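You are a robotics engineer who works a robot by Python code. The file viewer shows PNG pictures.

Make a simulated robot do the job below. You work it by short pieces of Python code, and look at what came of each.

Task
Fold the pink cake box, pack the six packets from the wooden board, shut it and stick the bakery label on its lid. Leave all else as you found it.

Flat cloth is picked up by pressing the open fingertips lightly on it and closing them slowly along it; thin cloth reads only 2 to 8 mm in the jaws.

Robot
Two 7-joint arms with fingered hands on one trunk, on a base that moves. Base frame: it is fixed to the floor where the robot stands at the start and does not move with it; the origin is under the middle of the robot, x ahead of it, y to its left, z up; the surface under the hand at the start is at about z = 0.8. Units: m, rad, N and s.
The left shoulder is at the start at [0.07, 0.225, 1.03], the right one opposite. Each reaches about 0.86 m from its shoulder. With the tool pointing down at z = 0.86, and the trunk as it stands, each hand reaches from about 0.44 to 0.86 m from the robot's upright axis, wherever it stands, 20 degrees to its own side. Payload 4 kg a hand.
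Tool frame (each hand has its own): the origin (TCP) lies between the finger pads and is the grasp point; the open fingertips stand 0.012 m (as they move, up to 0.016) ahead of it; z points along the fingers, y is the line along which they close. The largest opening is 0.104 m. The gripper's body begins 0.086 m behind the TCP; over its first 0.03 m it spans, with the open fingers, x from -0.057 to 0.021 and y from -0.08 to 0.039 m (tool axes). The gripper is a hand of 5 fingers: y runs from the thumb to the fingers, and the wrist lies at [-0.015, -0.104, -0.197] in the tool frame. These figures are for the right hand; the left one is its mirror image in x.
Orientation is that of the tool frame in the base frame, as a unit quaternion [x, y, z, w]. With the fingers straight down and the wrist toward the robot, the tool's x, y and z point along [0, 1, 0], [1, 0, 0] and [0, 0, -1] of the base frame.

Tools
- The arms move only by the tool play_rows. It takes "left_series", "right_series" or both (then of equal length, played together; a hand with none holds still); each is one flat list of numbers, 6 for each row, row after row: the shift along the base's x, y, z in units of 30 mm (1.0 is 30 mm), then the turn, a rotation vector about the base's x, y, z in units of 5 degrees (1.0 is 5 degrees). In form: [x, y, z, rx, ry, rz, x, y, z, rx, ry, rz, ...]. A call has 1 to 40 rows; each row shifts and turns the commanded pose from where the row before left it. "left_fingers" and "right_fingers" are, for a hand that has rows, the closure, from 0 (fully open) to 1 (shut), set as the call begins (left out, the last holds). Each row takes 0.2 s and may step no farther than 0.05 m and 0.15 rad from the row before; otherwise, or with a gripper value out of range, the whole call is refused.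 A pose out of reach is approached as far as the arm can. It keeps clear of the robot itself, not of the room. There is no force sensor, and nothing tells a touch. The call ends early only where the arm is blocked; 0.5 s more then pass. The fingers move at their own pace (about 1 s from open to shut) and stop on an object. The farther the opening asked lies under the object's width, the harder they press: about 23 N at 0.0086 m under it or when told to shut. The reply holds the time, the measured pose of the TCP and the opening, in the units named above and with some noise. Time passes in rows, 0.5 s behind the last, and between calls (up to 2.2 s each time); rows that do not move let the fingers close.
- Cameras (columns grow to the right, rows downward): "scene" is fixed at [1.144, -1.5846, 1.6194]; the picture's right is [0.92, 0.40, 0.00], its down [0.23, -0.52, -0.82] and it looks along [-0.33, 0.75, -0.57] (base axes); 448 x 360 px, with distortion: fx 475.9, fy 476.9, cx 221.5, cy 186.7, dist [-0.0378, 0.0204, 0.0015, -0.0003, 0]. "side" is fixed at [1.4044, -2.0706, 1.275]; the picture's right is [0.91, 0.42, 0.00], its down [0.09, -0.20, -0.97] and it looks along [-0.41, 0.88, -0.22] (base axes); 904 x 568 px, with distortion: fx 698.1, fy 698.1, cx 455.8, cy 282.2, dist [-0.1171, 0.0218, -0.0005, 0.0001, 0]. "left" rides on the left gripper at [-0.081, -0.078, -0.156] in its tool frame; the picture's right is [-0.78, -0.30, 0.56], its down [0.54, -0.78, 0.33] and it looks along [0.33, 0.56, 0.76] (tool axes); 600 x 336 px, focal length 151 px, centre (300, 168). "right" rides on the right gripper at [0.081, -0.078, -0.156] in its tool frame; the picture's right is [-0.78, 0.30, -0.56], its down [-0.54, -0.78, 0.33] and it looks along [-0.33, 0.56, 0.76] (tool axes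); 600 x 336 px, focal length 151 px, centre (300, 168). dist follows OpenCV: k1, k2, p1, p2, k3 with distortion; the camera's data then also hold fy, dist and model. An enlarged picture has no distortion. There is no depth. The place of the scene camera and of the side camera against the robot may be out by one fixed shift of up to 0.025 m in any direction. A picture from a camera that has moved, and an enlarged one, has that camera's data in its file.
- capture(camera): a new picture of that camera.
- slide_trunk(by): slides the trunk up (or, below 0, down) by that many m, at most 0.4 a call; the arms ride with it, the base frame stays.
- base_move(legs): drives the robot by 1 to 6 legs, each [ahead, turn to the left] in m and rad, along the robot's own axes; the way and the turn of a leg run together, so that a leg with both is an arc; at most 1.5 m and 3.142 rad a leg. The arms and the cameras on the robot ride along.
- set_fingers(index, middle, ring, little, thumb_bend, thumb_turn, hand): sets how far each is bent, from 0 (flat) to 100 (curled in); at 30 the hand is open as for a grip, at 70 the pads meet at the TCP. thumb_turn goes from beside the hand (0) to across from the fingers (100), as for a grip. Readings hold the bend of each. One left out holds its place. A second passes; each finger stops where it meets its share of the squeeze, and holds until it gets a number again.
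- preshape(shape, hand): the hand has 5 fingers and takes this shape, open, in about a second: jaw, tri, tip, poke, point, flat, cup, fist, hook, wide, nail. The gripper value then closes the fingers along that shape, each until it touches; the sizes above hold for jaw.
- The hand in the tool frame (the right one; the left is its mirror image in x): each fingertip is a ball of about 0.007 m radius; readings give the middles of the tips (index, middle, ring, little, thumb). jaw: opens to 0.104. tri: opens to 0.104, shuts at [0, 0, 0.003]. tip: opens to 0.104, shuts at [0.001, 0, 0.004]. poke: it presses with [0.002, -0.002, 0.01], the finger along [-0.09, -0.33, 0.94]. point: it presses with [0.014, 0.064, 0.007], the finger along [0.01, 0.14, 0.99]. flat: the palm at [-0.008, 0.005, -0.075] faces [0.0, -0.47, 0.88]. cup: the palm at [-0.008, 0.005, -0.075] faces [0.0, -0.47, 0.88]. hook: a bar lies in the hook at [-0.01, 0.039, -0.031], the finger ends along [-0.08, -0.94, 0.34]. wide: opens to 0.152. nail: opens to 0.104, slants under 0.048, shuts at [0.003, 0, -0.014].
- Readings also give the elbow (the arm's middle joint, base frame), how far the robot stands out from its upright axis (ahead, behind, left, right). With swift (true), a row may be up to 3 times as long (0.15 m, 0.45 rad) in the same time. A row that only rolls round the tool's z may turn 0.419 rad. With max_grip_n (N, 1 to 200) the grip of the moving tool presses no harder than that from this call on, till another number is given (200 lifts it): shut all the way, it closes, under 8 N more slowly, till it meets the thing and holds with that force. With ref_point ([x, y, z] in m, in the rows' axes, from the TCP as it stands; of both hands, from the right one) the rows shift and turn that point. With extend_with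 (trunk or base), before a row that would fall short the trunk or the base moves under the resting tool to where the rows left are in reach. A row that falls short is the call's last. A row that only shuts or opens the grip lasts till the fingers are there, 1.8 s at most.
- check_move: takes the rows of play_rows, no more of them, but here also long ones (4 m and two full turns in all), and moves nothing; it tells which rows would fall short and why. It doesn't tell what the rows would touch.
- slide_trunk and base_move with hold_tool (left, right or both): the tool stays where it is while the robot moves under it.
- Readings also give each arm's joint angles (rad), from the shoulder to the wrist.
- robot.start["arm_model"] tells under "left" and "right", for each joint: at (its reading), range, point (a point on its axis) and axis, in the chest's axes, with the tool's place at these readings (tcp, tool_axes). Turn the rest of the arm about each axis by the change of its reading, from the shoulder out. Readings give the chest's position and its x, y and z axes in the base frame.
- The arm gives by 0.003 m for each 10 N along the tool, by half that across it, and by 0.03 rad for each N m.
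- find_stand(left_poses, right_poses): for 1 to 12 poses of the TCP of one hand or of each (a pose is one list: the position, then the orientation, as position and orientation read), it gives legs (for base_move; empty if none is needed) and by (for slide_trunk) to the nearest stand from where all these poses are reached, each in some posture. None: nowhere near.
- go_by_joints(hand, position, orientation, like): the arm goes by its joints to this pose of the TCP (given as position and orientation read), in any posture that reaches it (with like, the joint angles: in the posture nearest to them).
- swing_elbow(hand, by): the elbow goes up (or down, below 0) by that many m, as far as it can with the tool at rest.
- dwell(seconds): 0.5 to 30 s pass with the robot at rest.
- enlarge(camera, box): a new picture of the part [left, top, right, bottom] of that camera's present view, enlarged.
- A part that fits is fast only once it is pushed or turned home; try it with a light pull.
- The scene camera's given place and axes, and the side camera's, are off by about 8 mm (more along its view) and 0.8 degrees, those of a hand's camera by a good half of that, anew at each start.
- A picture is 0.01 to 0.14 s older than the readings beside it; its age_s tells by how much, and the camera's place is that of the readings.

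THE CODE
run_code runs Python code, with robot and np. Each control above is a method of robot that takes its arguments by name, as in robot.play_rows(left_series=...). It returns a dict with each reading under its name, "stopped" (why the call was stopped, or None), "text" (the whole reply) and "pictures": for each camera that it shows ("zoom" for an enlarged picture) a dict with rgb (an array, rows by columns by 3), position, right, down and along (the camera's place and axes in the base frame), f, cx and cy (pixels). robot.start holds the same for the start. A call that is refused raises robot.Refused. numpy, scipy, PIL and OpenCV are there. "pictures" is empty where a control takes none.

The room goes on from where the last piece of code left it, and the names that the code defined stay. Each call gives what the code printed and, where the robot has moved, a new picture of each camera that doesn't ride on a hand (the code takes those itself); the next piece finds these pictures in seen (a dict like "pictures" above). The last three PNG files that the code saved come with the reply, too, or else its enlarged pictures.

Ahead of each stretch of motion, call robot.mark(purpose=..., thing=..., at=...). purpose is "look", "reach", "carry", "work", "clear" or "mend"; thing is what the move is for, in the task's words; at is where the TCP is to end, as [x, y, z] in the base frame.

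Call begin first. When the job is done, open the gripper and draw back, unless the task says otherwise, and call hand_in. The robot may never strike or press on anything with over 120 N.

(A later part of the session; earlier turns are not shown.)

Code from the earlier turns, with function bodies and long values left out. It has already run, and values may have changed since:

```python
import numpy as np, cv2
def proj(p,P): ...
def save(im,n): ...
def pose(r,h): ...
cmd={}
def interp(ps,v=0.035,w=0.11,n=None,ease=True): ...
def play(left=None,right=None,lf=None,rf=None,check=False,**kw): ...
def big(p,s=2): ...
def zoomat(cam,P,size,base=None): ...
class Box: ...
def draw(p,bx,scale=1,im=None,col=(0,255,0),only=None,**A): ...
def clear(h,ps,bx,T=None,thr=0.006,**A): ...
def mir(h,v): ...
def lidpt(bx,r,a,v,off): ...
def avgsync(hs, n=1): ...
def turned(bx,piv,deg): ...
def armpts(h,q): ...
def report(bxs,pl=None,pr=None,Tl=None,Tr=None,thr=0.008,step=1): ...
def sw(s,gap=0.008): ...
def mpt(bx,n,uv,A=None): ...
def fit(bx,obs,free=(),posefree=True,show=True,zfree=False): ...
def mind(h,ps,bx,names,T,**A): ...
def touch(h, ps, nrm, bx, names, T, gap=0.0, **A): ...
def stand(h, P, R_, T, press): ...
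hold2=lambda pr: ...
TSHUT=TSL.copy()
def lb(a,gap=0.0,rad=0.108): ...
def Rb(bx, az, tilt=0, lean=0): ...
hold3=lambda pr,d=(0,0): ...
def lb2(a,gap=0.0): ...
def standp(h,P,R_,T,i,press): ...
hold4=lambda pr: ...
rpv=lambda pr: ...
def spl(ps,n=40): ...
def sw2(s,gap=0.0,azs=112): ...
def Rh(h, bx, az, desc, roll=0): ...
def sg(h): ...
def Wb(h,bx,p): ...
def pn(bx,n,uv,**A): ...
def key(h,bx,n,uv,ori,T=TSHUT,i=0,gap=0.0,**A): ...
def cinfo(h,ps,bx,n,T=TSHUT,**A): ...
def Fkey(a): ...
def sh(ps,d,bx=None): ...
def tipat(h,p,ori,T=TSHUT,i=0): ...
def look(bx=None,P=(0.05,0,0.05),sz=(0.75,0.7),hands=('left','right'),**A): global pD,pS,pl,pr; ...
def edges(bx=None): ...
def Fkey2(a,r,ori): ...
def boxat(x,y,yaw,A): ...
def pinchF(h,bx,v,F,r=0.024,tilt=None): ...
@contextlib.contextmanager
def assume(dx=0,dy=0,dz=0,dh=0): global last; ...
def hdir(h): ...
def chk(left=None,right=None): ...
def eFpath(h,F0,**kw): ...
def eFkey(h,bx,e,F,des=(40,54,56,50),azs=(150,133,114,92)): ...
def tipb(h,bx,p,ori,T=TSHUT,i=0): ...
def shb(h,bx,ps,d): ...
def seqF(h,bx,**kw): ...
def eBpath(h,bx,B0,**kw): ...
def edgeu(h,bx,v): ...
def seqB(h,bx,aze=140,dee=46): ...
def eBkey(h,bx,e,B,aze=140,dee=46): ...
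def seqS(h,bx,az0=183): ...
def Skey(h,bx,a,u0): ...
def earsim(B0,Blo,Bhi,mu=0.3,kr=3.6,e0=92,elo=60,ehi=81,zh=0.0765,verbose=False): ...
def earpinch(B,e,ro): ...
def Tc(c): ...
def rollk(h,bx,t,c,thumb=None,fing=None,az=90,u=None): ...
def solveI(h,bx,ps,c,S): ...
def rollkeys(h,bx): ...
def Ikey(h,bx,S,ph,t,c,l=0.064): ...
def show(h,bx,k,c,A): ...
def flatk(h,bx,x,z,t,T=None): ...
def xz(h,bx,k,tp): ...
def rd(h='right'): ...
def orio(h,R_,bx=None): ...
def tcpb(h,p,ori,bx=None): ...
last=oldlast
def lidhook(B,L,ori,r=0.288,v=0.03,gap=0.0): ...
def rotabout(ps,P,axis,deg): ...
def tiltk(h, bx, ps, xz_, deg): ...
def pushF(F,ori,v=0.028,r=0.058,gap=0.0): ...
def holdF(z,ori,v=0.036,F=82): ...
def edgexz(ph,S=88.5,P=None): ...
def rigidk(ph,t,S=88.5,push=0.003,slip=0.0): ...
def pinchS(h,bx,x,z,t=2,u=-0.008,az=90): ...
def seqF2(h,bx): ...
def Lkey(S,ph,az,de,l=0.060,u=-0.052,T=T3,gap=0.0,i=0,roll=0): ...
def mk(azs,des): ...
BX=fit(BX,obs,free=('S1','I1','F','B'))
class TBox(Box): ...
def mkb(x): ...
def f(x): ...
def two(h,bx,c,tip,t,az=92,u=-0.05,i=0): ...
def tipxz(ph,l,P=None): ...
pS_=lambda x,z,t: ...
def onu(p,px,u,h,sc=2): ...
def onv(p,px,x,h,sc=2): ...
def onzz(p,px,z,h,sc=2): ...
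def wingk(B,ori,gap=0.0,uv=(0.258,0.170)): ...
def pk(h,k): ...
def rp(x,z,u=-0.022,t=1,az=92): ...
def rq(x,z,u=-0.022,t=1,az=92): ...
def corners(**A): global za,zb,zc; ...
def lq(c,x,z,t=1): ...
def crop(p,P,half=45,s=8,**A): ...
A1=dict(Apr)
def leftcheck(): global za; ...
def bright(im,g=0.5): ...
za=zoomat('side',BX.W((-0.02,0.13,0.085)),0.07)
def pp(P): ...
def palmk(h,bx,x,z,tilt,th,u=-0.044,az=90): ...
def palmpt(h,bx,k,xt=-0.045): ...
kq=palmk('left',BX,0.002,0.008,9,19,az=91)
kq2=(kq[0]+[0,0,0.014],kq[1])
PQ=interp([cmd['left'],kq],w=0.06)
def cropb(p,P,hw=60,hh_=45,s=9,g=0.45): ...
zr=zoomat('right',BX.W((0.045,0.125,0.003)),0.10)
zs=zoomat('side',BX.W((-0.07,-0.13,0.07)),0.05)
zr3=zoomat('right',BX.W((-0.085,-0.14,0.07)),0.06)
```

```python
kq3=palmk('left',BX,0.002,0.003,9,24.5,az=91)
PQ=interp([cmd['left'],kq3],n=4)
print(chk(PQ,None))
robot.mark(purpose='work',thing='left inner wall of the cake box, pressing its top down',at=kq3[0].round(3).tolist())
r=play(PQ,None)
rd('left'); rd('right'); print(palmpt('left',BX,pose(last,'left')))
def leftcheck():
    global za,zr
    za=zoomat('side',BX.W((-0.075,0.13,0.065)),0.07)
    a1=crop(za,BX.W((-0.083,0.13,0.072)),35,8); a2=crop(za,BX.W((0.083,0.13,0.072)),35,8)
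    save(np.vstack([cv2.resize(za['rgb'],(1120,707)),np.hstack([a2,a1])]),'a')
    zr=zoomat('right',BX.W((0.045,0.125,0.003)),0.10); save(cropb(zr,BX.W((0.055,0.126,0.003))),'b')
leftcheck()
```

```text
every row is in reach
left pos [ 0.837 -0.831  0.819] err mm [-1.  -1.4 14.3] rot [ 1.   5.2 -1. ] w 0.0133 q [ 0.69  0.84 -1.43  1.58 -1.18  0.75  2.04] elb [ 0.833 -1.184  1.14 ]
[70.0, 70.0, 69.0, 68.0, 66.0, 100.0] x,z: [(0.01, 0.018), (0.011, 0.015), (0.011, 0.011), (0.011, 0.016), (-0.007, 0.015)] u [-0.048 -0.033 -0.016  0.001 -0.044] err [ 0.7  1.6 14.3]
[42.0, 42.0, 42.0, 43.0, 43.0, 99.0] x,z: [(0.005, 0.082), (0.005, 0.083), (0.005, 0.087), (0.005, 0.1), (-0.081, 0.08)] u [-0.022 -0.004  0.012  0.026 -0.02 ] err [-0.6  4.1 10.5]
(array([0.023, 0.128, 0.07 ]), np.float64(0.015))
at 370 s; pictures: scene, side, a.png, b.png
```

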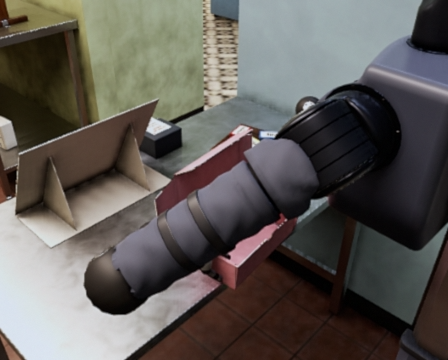

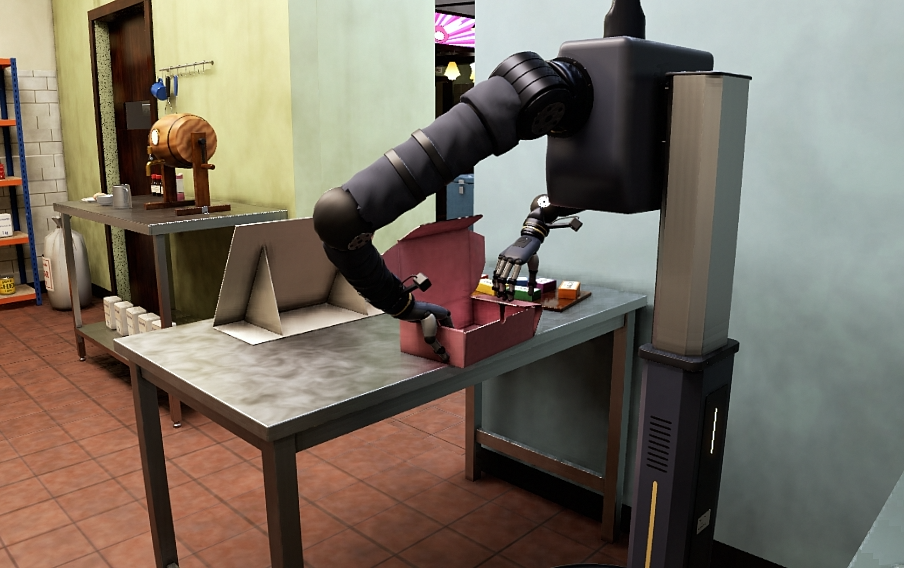

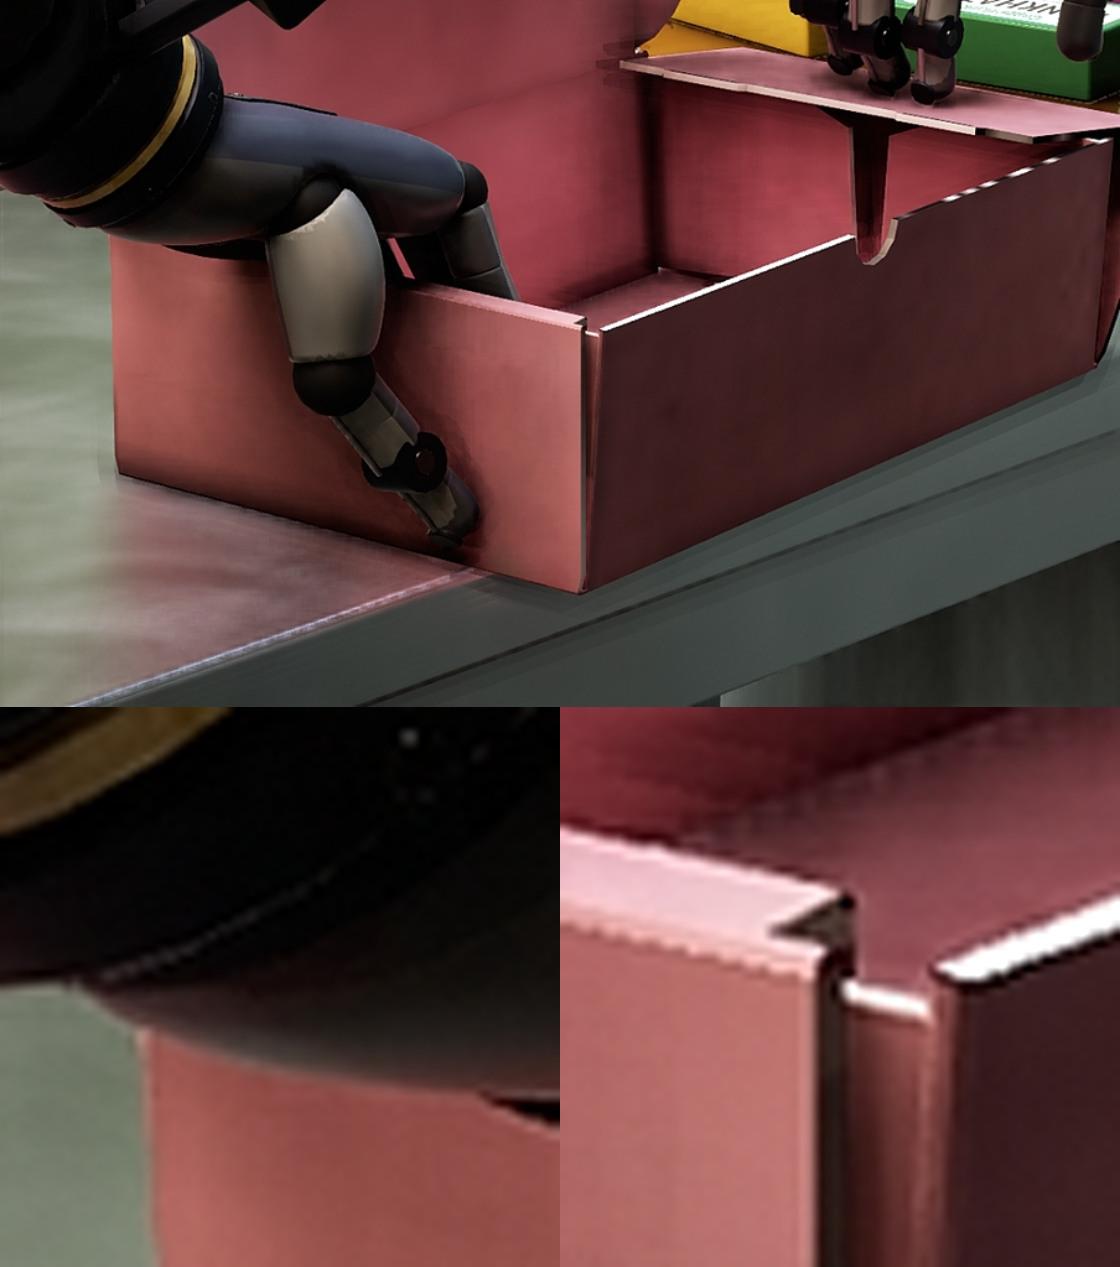

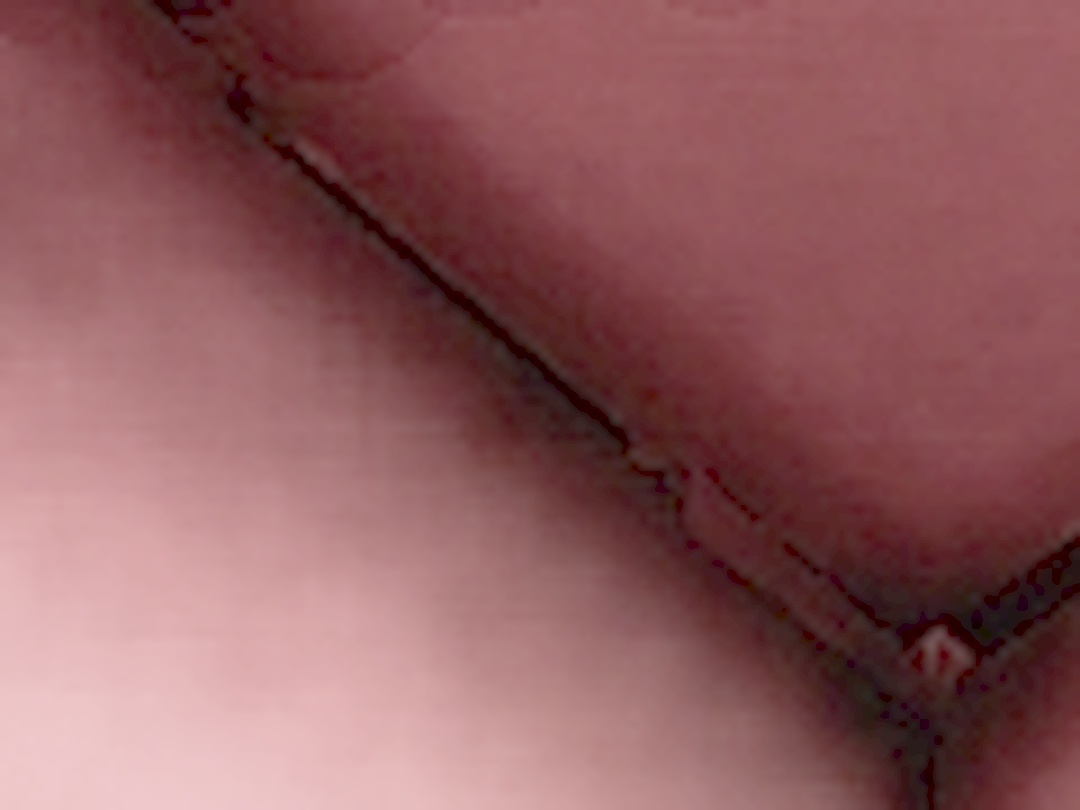

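```python
c5=0.5
def rr(x,z,t,u): return two('right',BX,c5,(x,z),t,az=91,u=u)
K=[cmd['right'],rr(0.010,0.086,5,-0.023),rr(0.030,0.090,13,-0.027),rr(0.052,0.086,15,-0.031),rr(0.059,0.070,14,-0.036),rr(0.053,0.047,11,-0.041),rr(0.040,0.027,9,-0.044)]
PR=interp(spl(K),v=0.014,w=0.06)
for k in PR: print(xz('right',BX,k,Tc(c5)[0]),xz('right',BX,k,Tc(c5)[4]),end=' | ')
kl=palmk('left',BX,0.003,0.012,9,21,az=91)
PLh=interp([cmd['left'],kl],n=3)
print(len(PR),chk(PLh,PR))
kr=palmk('right',BX,0.004,0.003,9,24.5,u=-0.04,az=91)
print(chk(None,PR+interp([PR[-1],kr],n=6)))
robot.mark(purpose='work',thing='right side wall and inner wall of the cake box',at=PR[-1][0].round(3).tolist())
r=play(PLh,PR,rf=c5)
rd('left'); rd('right')
BX.A.update(F=87,B=87,P1=90,I1=90,S1=90,S2=88,P2=60,I2=95,eF2=90,eB2=90,eF1=90,eB1=90)
look(BX)
```

```text
(-0.004, 0.074) (-0.071, 0.073) | (0.005, 0.084) (-0.061, 0.08) | (0.015, 0.087) (-0.051, 0.08) | (0.023, 0.089) (-0.043, 0.078) | (0.032, 0.09) (-0.033, 0.076) | (0.045, 0.088) (-0.02, 0.073) | (0.055, 0.082) (-0.009, 0.066) | (0.059, 0.07) (-0.006, 0.055) | (0.056, 0.056) (-0.009, 0.043) | (0.052, 0.044) (-0.014, 0.032) | (0.044, 0.032) (-0.022, 0.022) | (0.04, 0.027) (-0.026, 0.018) | 12 every row is in reach
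every row is in reach
left pos [ 0.837 -0.826  0.82 ] err mm [-2.   3.   6.2] rot [0.6 1.8 0. ] w 0.0102 q [ 0.68  0.85 -1.43  1.6  -1.19  0.73  2.06] elb [ 0.834 -1.19   1.143]
right pos [ 0.894 -0.579  0.831] err mm [-0.8  0.5  1.5] rot [-0.4  0.1 -0.5] w 0.0548 q [ 0.72  0.86 -1.4   1.64 -1.28  0.74  1.77] elb [ 1.168 -0.329  1.149]
[69.0, 69.0, 69.0, 69.0, 67.0, 100.0] x,z: [(0.016, 0.019), (0.016, 0.014), (0.015, 0.012), (0.014, 0.017), (-0.001, 0.017)] u [-0.047 -0.032 -0.014  0.004 -0.043] err [ 2.6 -2.5  6.2]
[50.0, 50.0, 50.0, 50.0, 48.0, 100.0] x,z: [(0.039, 0.032), (0.039, 0.031), (0.039, 0.035), (0.039, 0.048), (-0.03, 0.021)] u [-0.043 -0.027 -0.011  0.005 -0.037] err [ 0.9 -0.3  1.5]
at 373 s; pictures: scene, side, a.png, b.png, c.png
```

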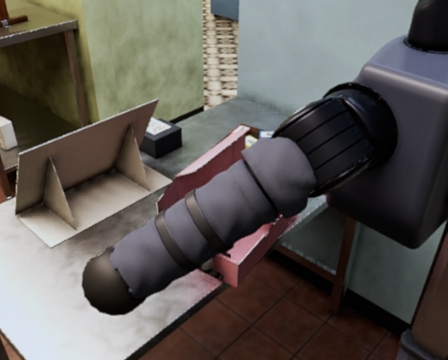

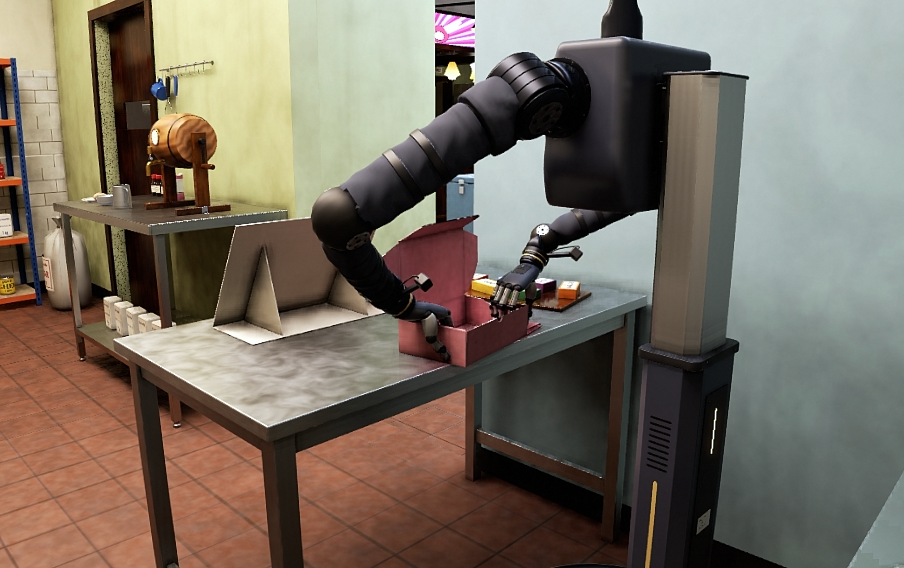

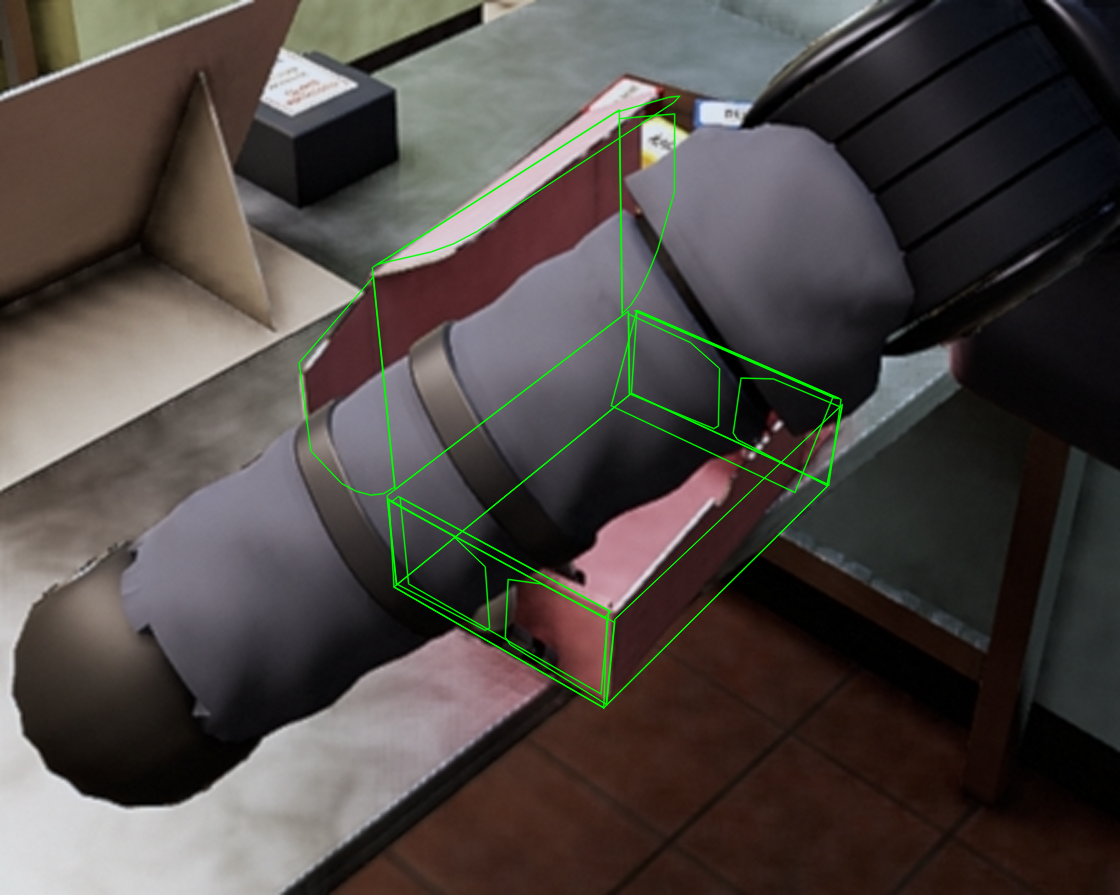

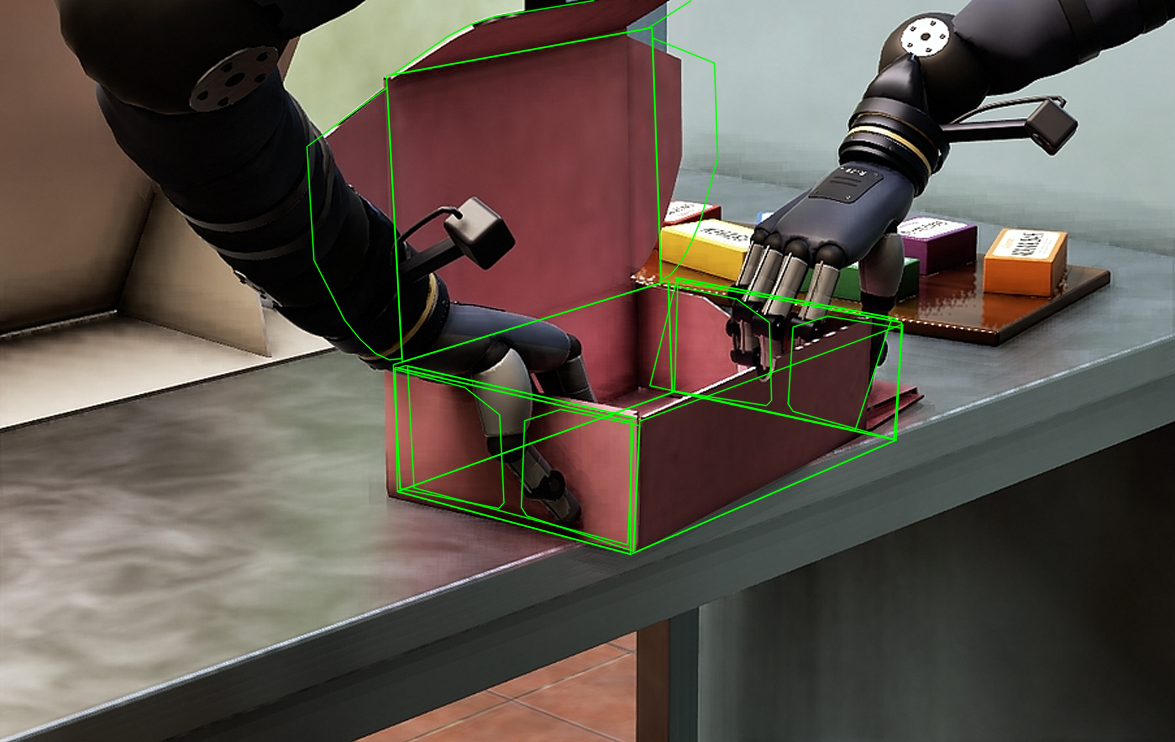

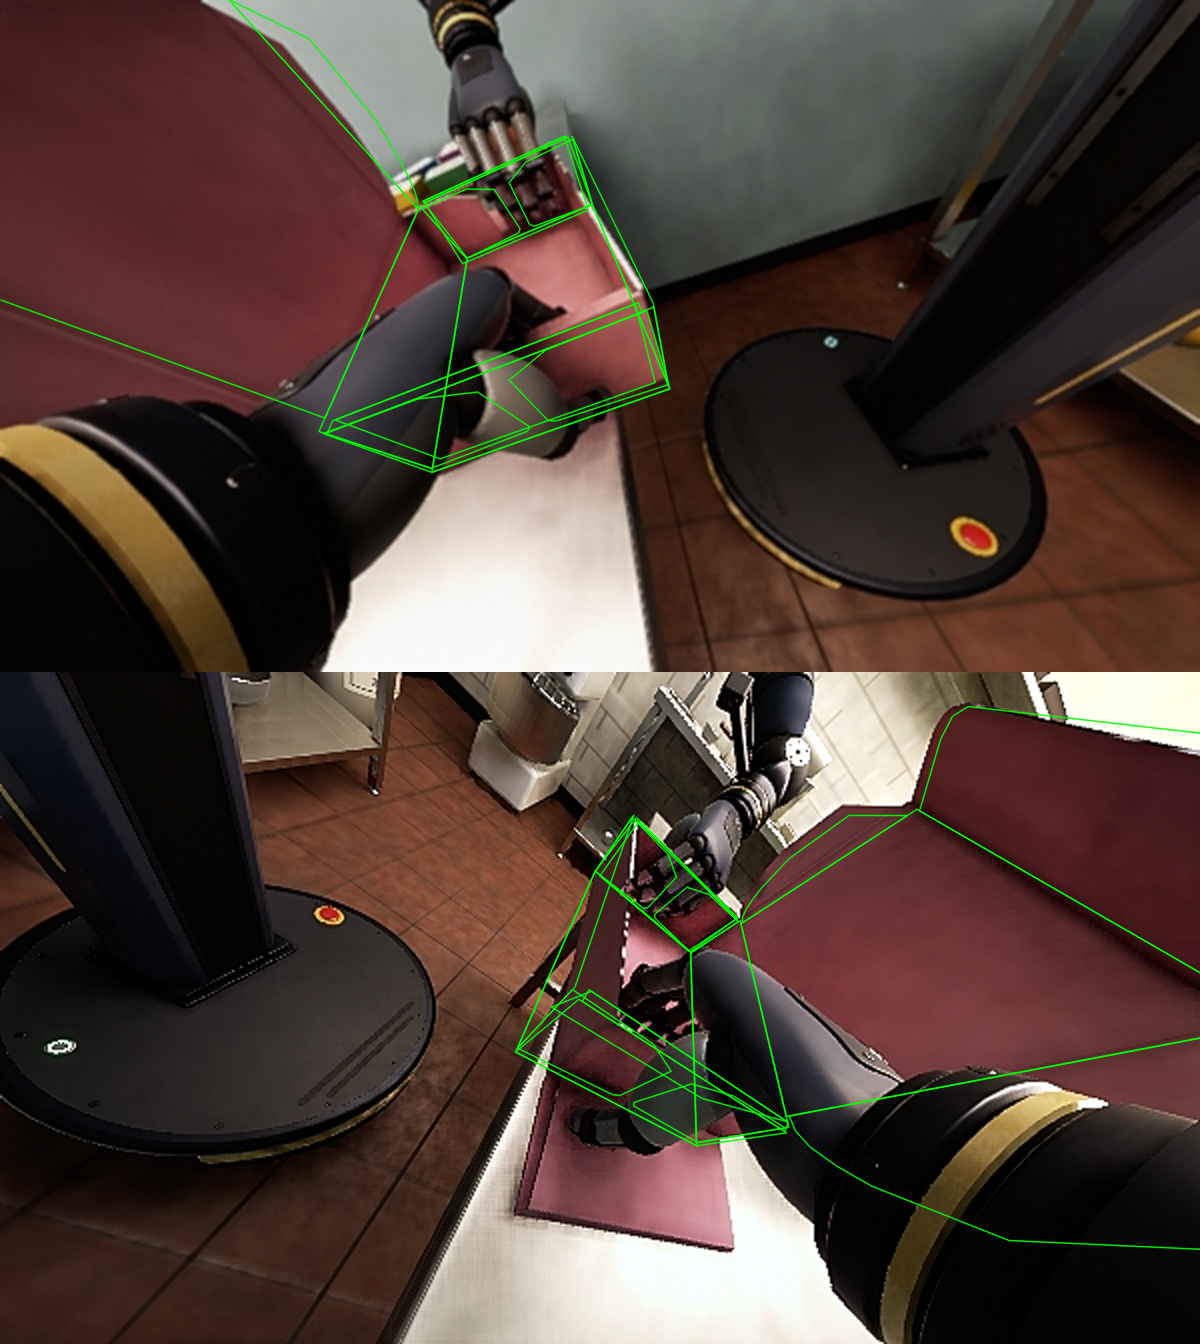

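```python
pD=zoomat('side',BX.W((0,0,0.04)),0.42); save(big(pD,1.3),'a')
pr=zoomat('right',BX.W((0.0,-0.14,0.03)),0.36); save(bright(big(pr,2),0.7),'b')
pl=zoomat('left',BX.W((0.0,-0.1,0.04)),0.36); save(bright(big(pl,2),0.7),'c')
```

```text
at 373 s; pictures: a.png, b.png, c.png
```

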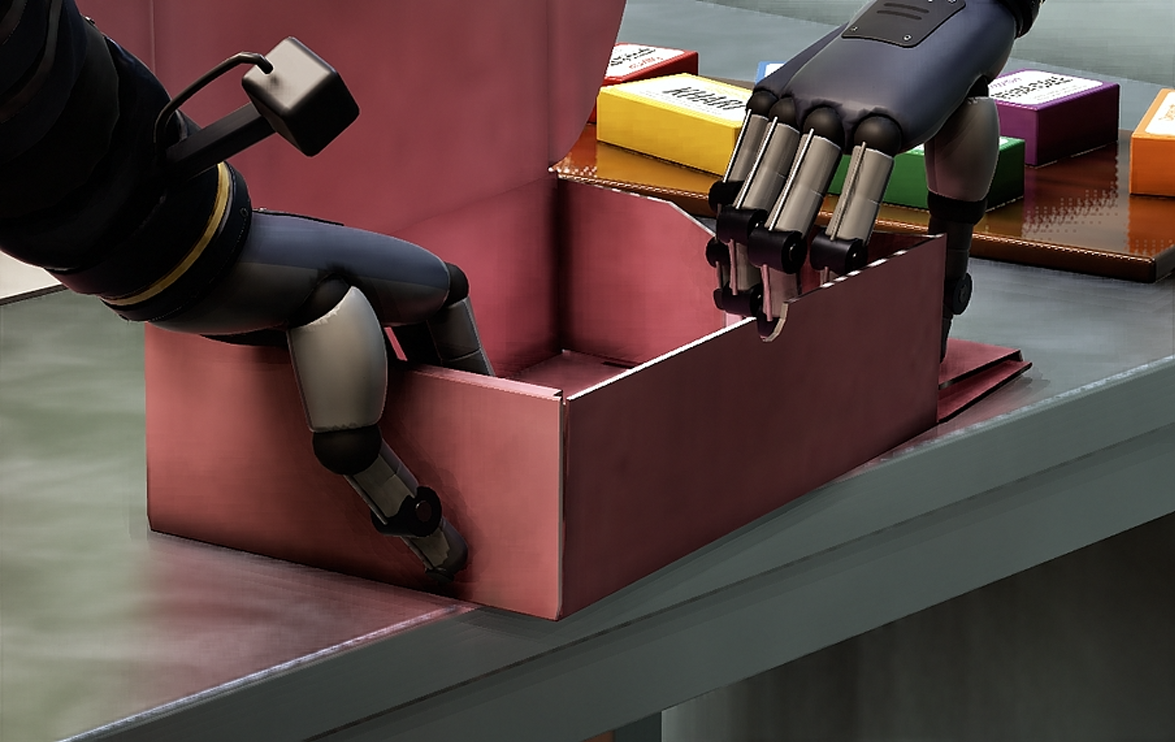

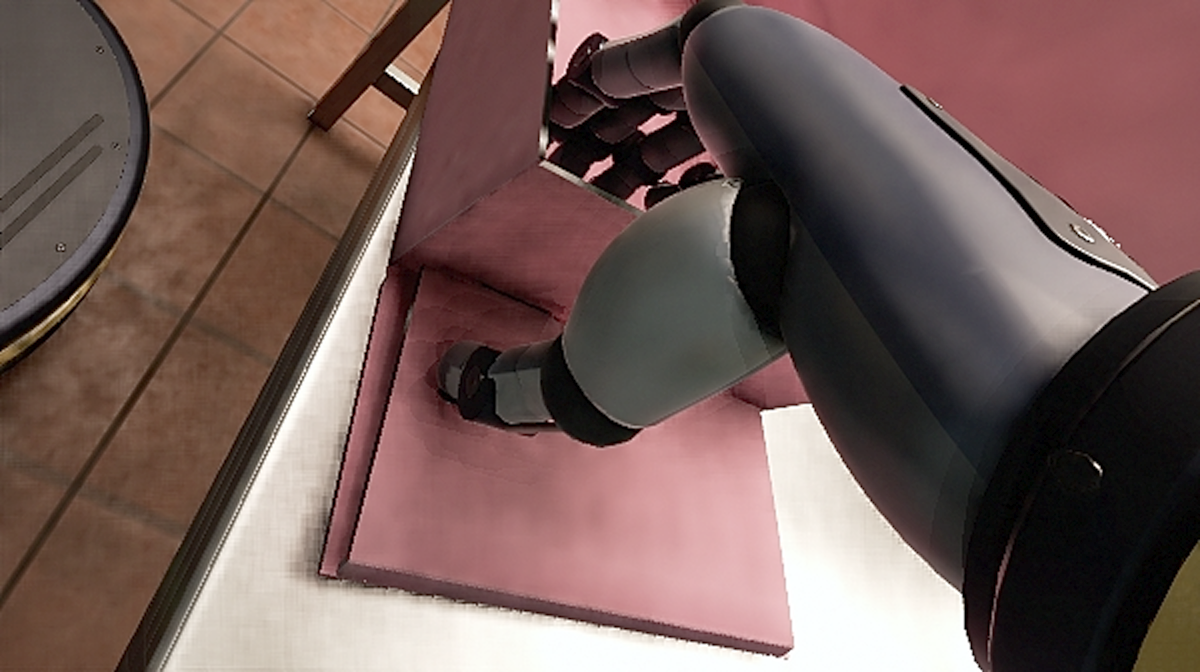

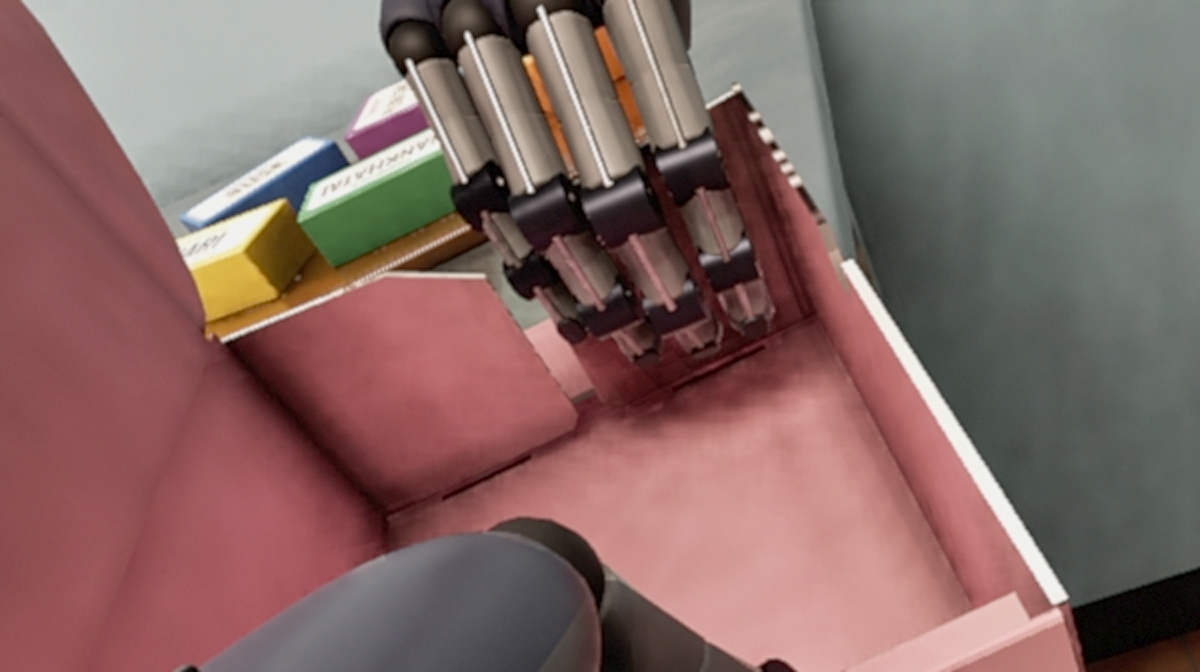

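```python
BX.A.update(F=90,B=90,S2=8,P2=80,I2=95)
obs=[(pD,1.3,(567,402),'F',(-0.1595,0.13)),(pD,1.3,(560,617),'F',(-0.085,0.13)),(pD,1.3,(945,236),'F',(-0.1595,-0.13)),(pD,1.3,(938,425),'F',(-0.085,-0.13)),(pD,1.3,(151,529),'S1',(0.085,0.1325)),(pD,1.3,(555,172),'B',(0.1595,-0.13)),(pD,1.3,(1029,364),'S2',(-0.085,-0.2065)),
 (pr,2,(322,573),'S2',(-0.085,-0.2065)),(pr,2,(541,160),'F',(-0.1595,-0.13)),(pl,2,(738,88),'F',(-0.1595,-0.13)),(pl,2,(1066,603),'F',(-0.1595,0.13))]
BXn=fit(BX,obs,free=('F','B','S2'))
BX=BXn
print(BX.A)
rd('left'); rd('right')
print(clear('right',pose(last,'right'),BX,None,0.012))
save(draw(pD,BX,1.3),'a'); save(draw(pr,BX,2),'b')
```

```text
box [ 0.997 -0.385] yaw -169.6 {'F': 88.5, 'B': 89.2, 'S2': 3.6} res [1.5 1.4 1.6 1.  1.  0.5 0.3 1.2 1.6 1.4 2.2]
{'F': np.float64(88.51729813374727), 'B': np.float64(89.16384212826672), 'L': 0, 'eF2': 90, 'eB2': 90, 'S2': np.float64(3.6469298481048114), 'P2': 80, 'I2': 95, 'T': np.float64(61.81990204797822), 'eF1': 90, 'eB1': 90, 'S1': 90, 'P1': 90, 'I1': 90}
[69.0, 69.0, 69.0, 69.0, 67.0, 100.0] x,z: [(0.013, 0.019), (0.014, 0.014), (0.015, 0.012), (0.015, 0.017), (-0.004, 0.017)] u [-0.048 -0.034 -0.015  0.002 -0.043] err [ 2.4 -2.7  6.2]
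[50.0, 50.0, 50.0, 50.0, 48.0, 100.0] x,z: [(0.043, 0.032), (0.042, 0.031), (0.04, 0.035), (0.038, 0.048), (-0.026, 0.021)] u [-0.062 -0.046 -0.031 -0.015 -0.063] err [ 0.9 -0.4  1.5]
{'F:f0': 11, 'S2:thtip': 11, 'I2:thtip': 1}
at 373 s; pictures: a.png, b.png
```

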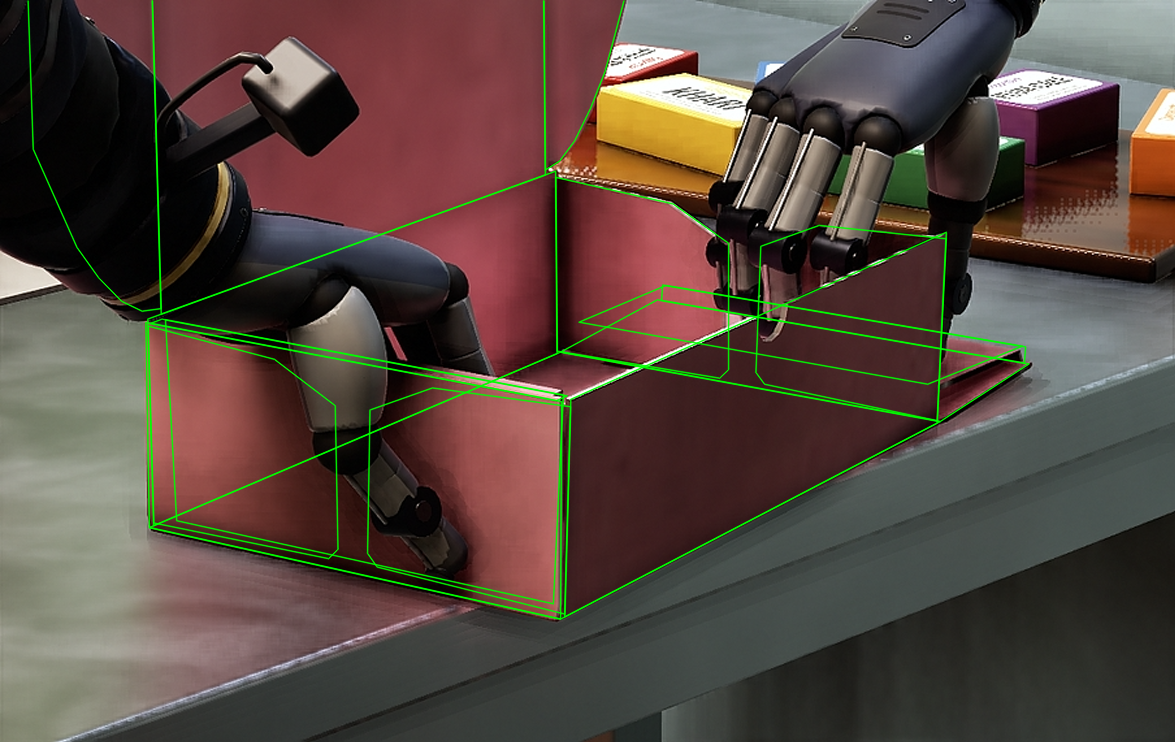

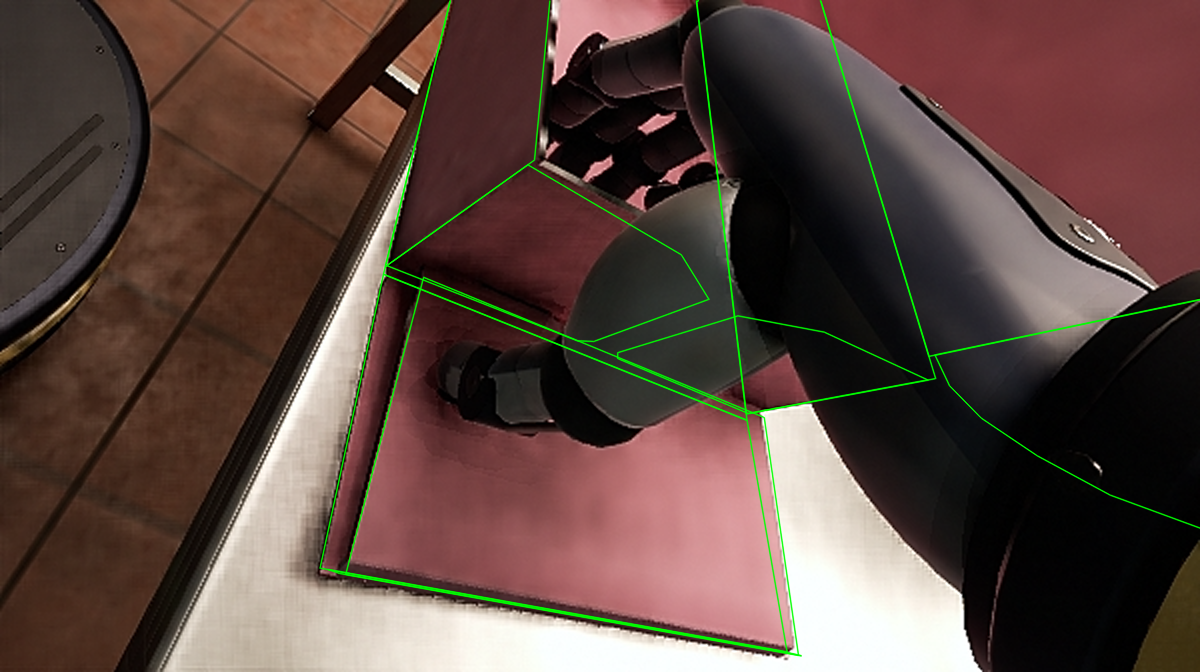

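```python
BX.A.update(F=89.5,B=89.5)
print(pk('right',cmd['right']),pk('left',cmd['left']))
def rr(x,z,t,u,c=0.5,az=91): return two('right',BX,c,(x,z),t,az=az,u=u)
K=[cmd['right'],rr(0.043,0.06,8,-0.06,az=90),rr(0.043,0.10,6,-0.054),rr(0.036,0.135,4,-0.047)]
PR=interp(spl(K),v=0.018,w=0.06)
for k in PR: print(xz('right',BX,k,Tc(c5)[0]),xz('right',BX,k,Tc(c5)[4]),{a:b for a,b in clear('right',k,BX,Tc(c5),0.012).items() if a[0] in 'FTLWe'})
kl=(cmd['left'][0]+[0,0,-0.003],cmd['left'][1])
PLh=interp([cmd['left'],kl],n=1)
print(chk(PLh,PR))
robot.mark(purpose='mend',thing='right side wall of the cake box',at=PR[-1][0].round(3).tolist())
r=play(PLh,PR)
rd('left'); rd('right')
BX.A.update(S2=45,P2=42,I2=55)
look(BX)
```

```text
([-0.061, -0.123, 0.028], [96.0, 53.0, -0.0]) ([-0.044, 0.132, 0.012], [60.0, 49.0, 33.0])
(0.044, 0.034) (-0.023, 0.025) {'F:f0': 10}
(0.043, 0.05) (-0.023, 0.041) {}
(0.043, 0.066) (-0.023, 0.058) {}
(0.043, 0.081) (-0.023, 0.074) {}
(0.043, 0.097) (-0.023, 0.091) {}
(0.042, 0.113) (-0.025, 0.107) {}
(0.038, 0.128) (-0.028, 0.123) {}
(0.036, 0.135) (-0.031, 0.131) {}
every row is in reach
left pos [ 0.836 -0.826  0.819] err mm [-2.3  3.1  8.7] rot [ 0.8  2.1 -0. ] w 0.0102 q [ 0.67  0.85 -1.43  1.6  -1.19  0.73  2.05] elb [ 0.832 -1.188  1.141]
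right pos [ 0.877 -0.57   0.942] err mm [ 1.4 -1.5  1.3] rot [-0.4  0.  -0.2] w 0.0519 q [ 0.96  0.92 -1.39  1.84 -1.36  0.96  2.03] elb [ 1.146 -0.307  1.196]
[69.0, 69.0, 69.0, 69.0, 67.0, 100.0] x,z: [(0.015, 0.019), (0.015, 0.014), (0.015, 0.012), (0.015, 0.017), (-0.004, 0.017)] u [-0.048 -0.033 -0.015  0.003 -0.043] err [ 2.7 -2.7  8.7]
[50.0, 50.0, 50.0, 50.0, 49.0, 100.0] x,z: [(0.037, 0.14), (0.037, 0.139), (0.037, 0.143), (0.038, 0.156), (-0.03, 0.135)] u [-0.048 -0.032 -0.016 -0.001 -0.044] err [-1.6  1.2  1.3]
at 375 s; pictures: scene, side, a.png, b.png, c.png
```

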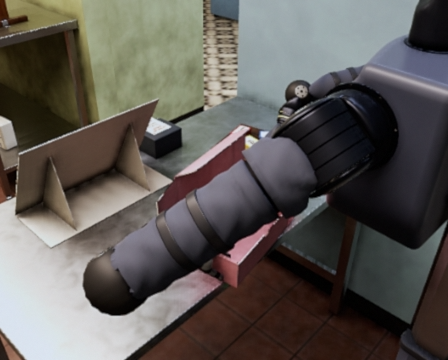

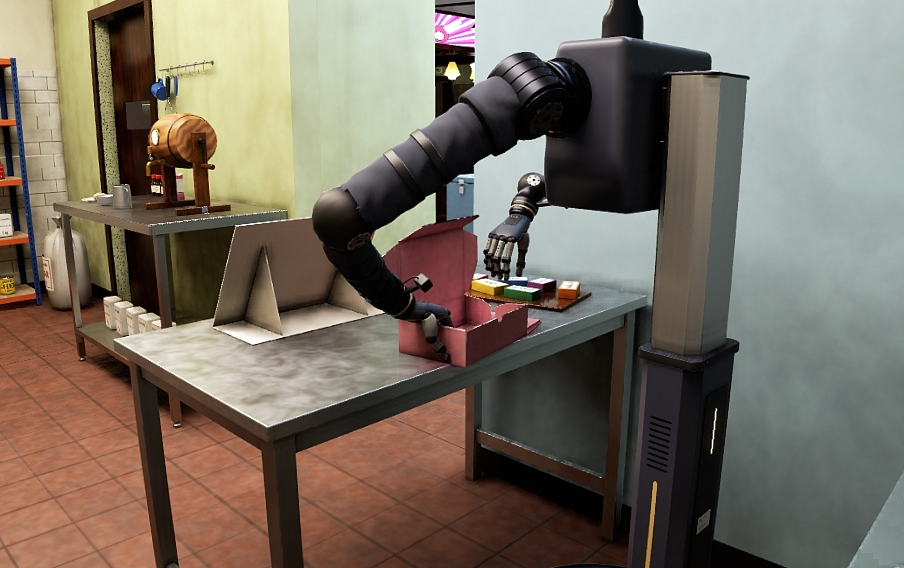

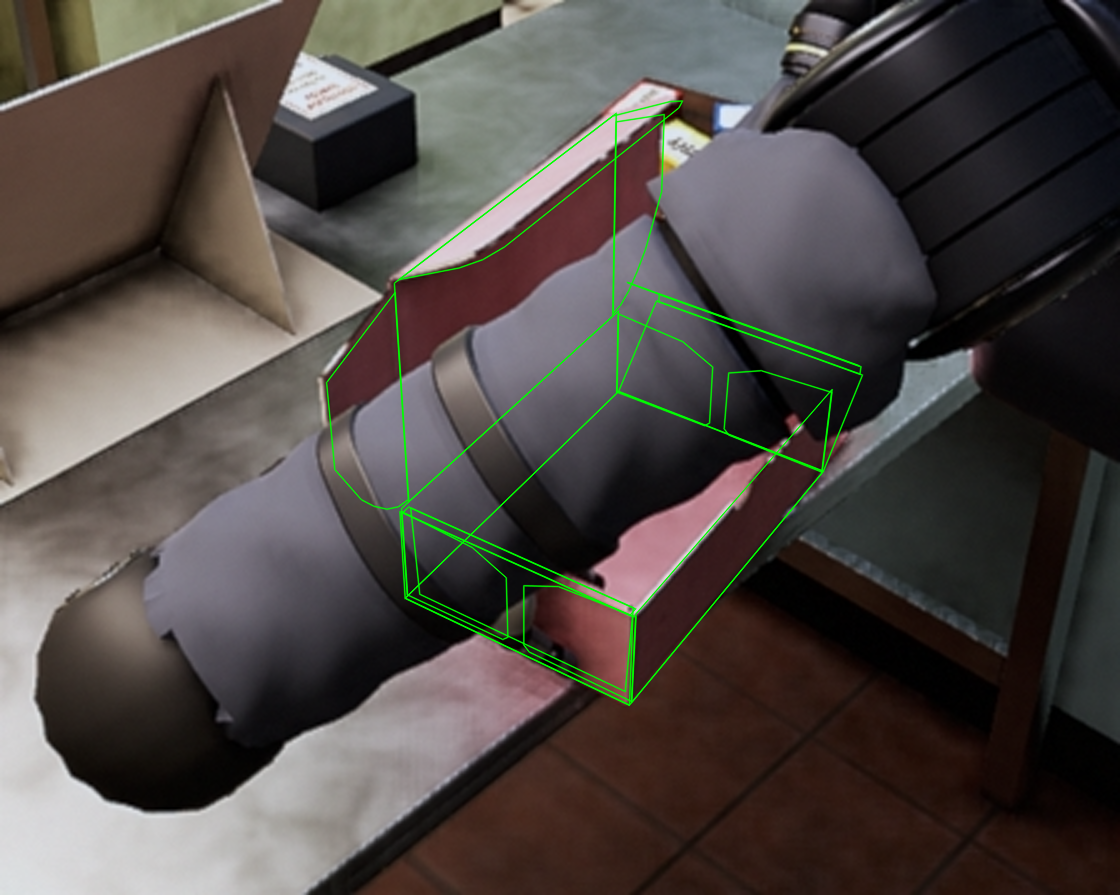

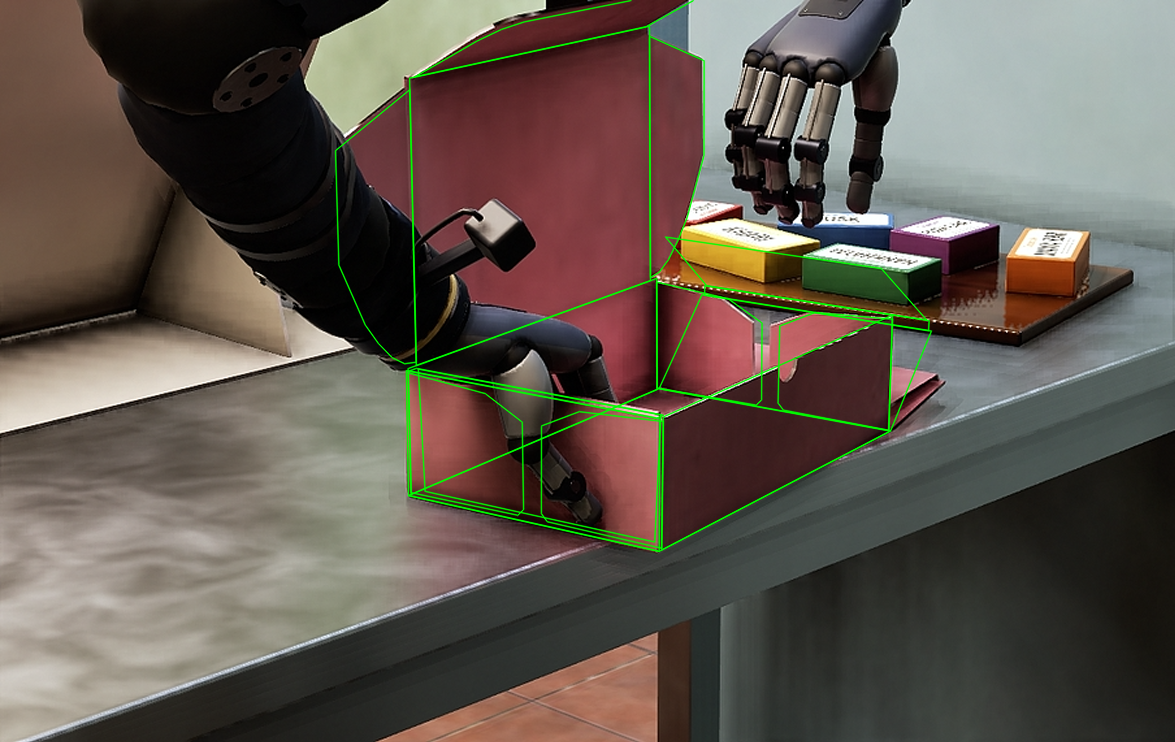

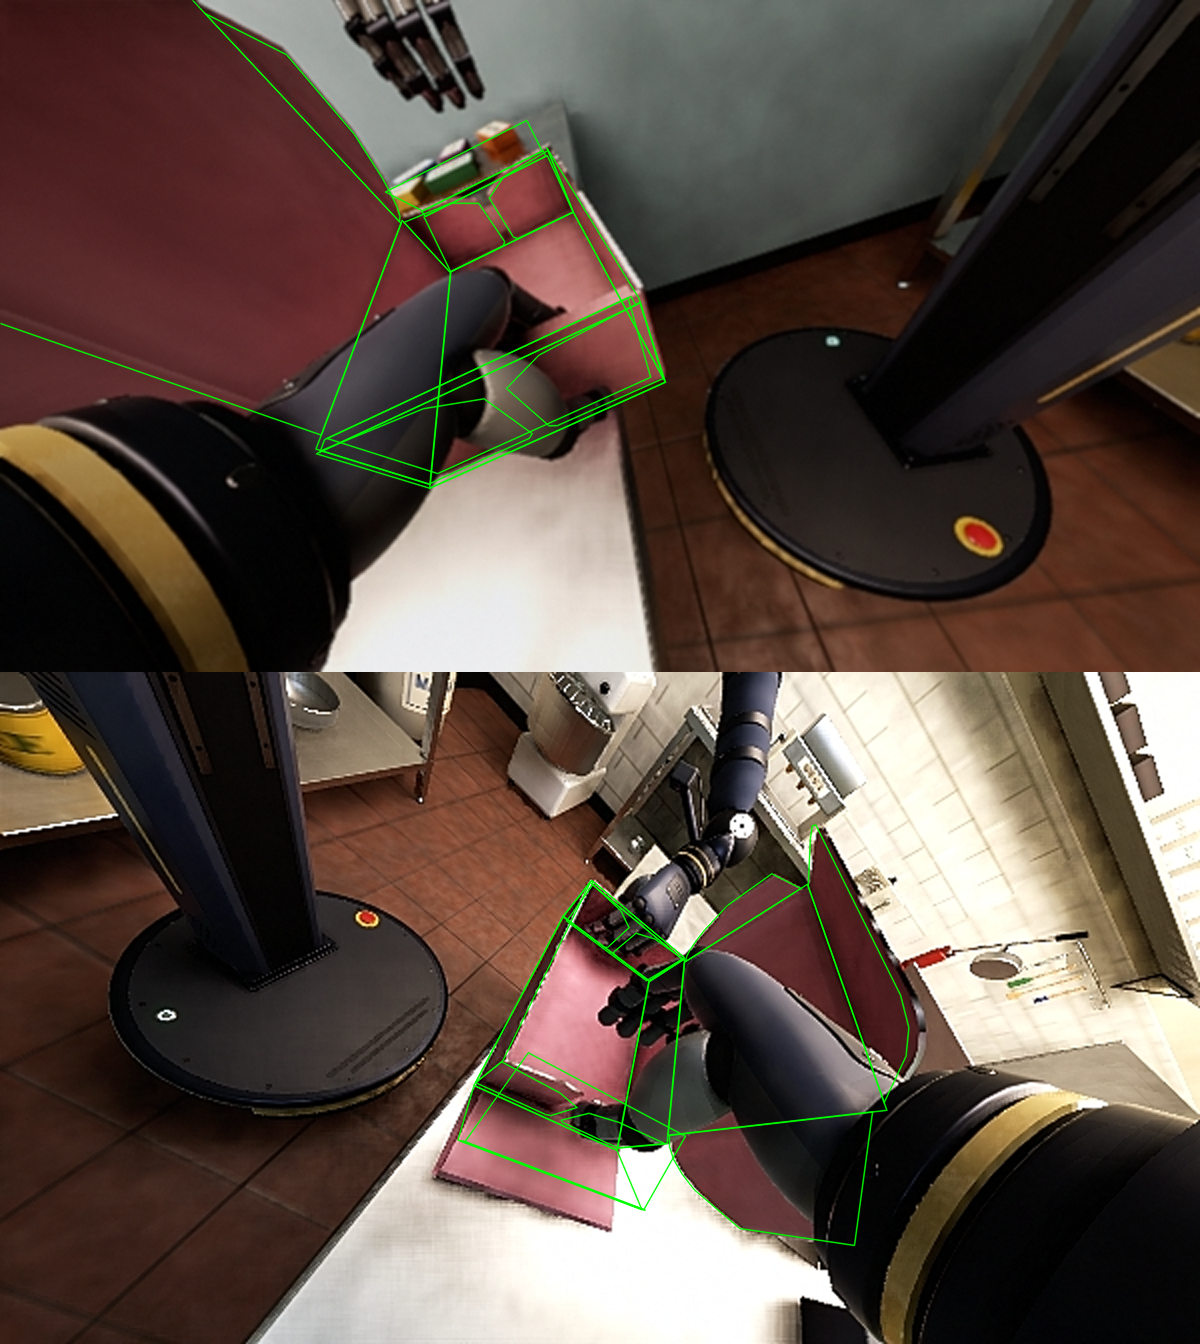

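```python
pr=zoomat('right',BX.W((-0.02,-0.15,0.02)),0.2); save(bright(big(pr,2),0.7),'a')
pD=zoomat('side',BX.W((-0.04,-0.16,0.03)),0.1); save(bright(big(pD,1.3),0.7),'b')
pl=zoomat('left',BX.W((0.0,-0.13,0.02)),0.2); save(bright(big(pl,2),0.6),'c')
```

```text
at 375 s; pictures: a.png, b.png, c.png
```

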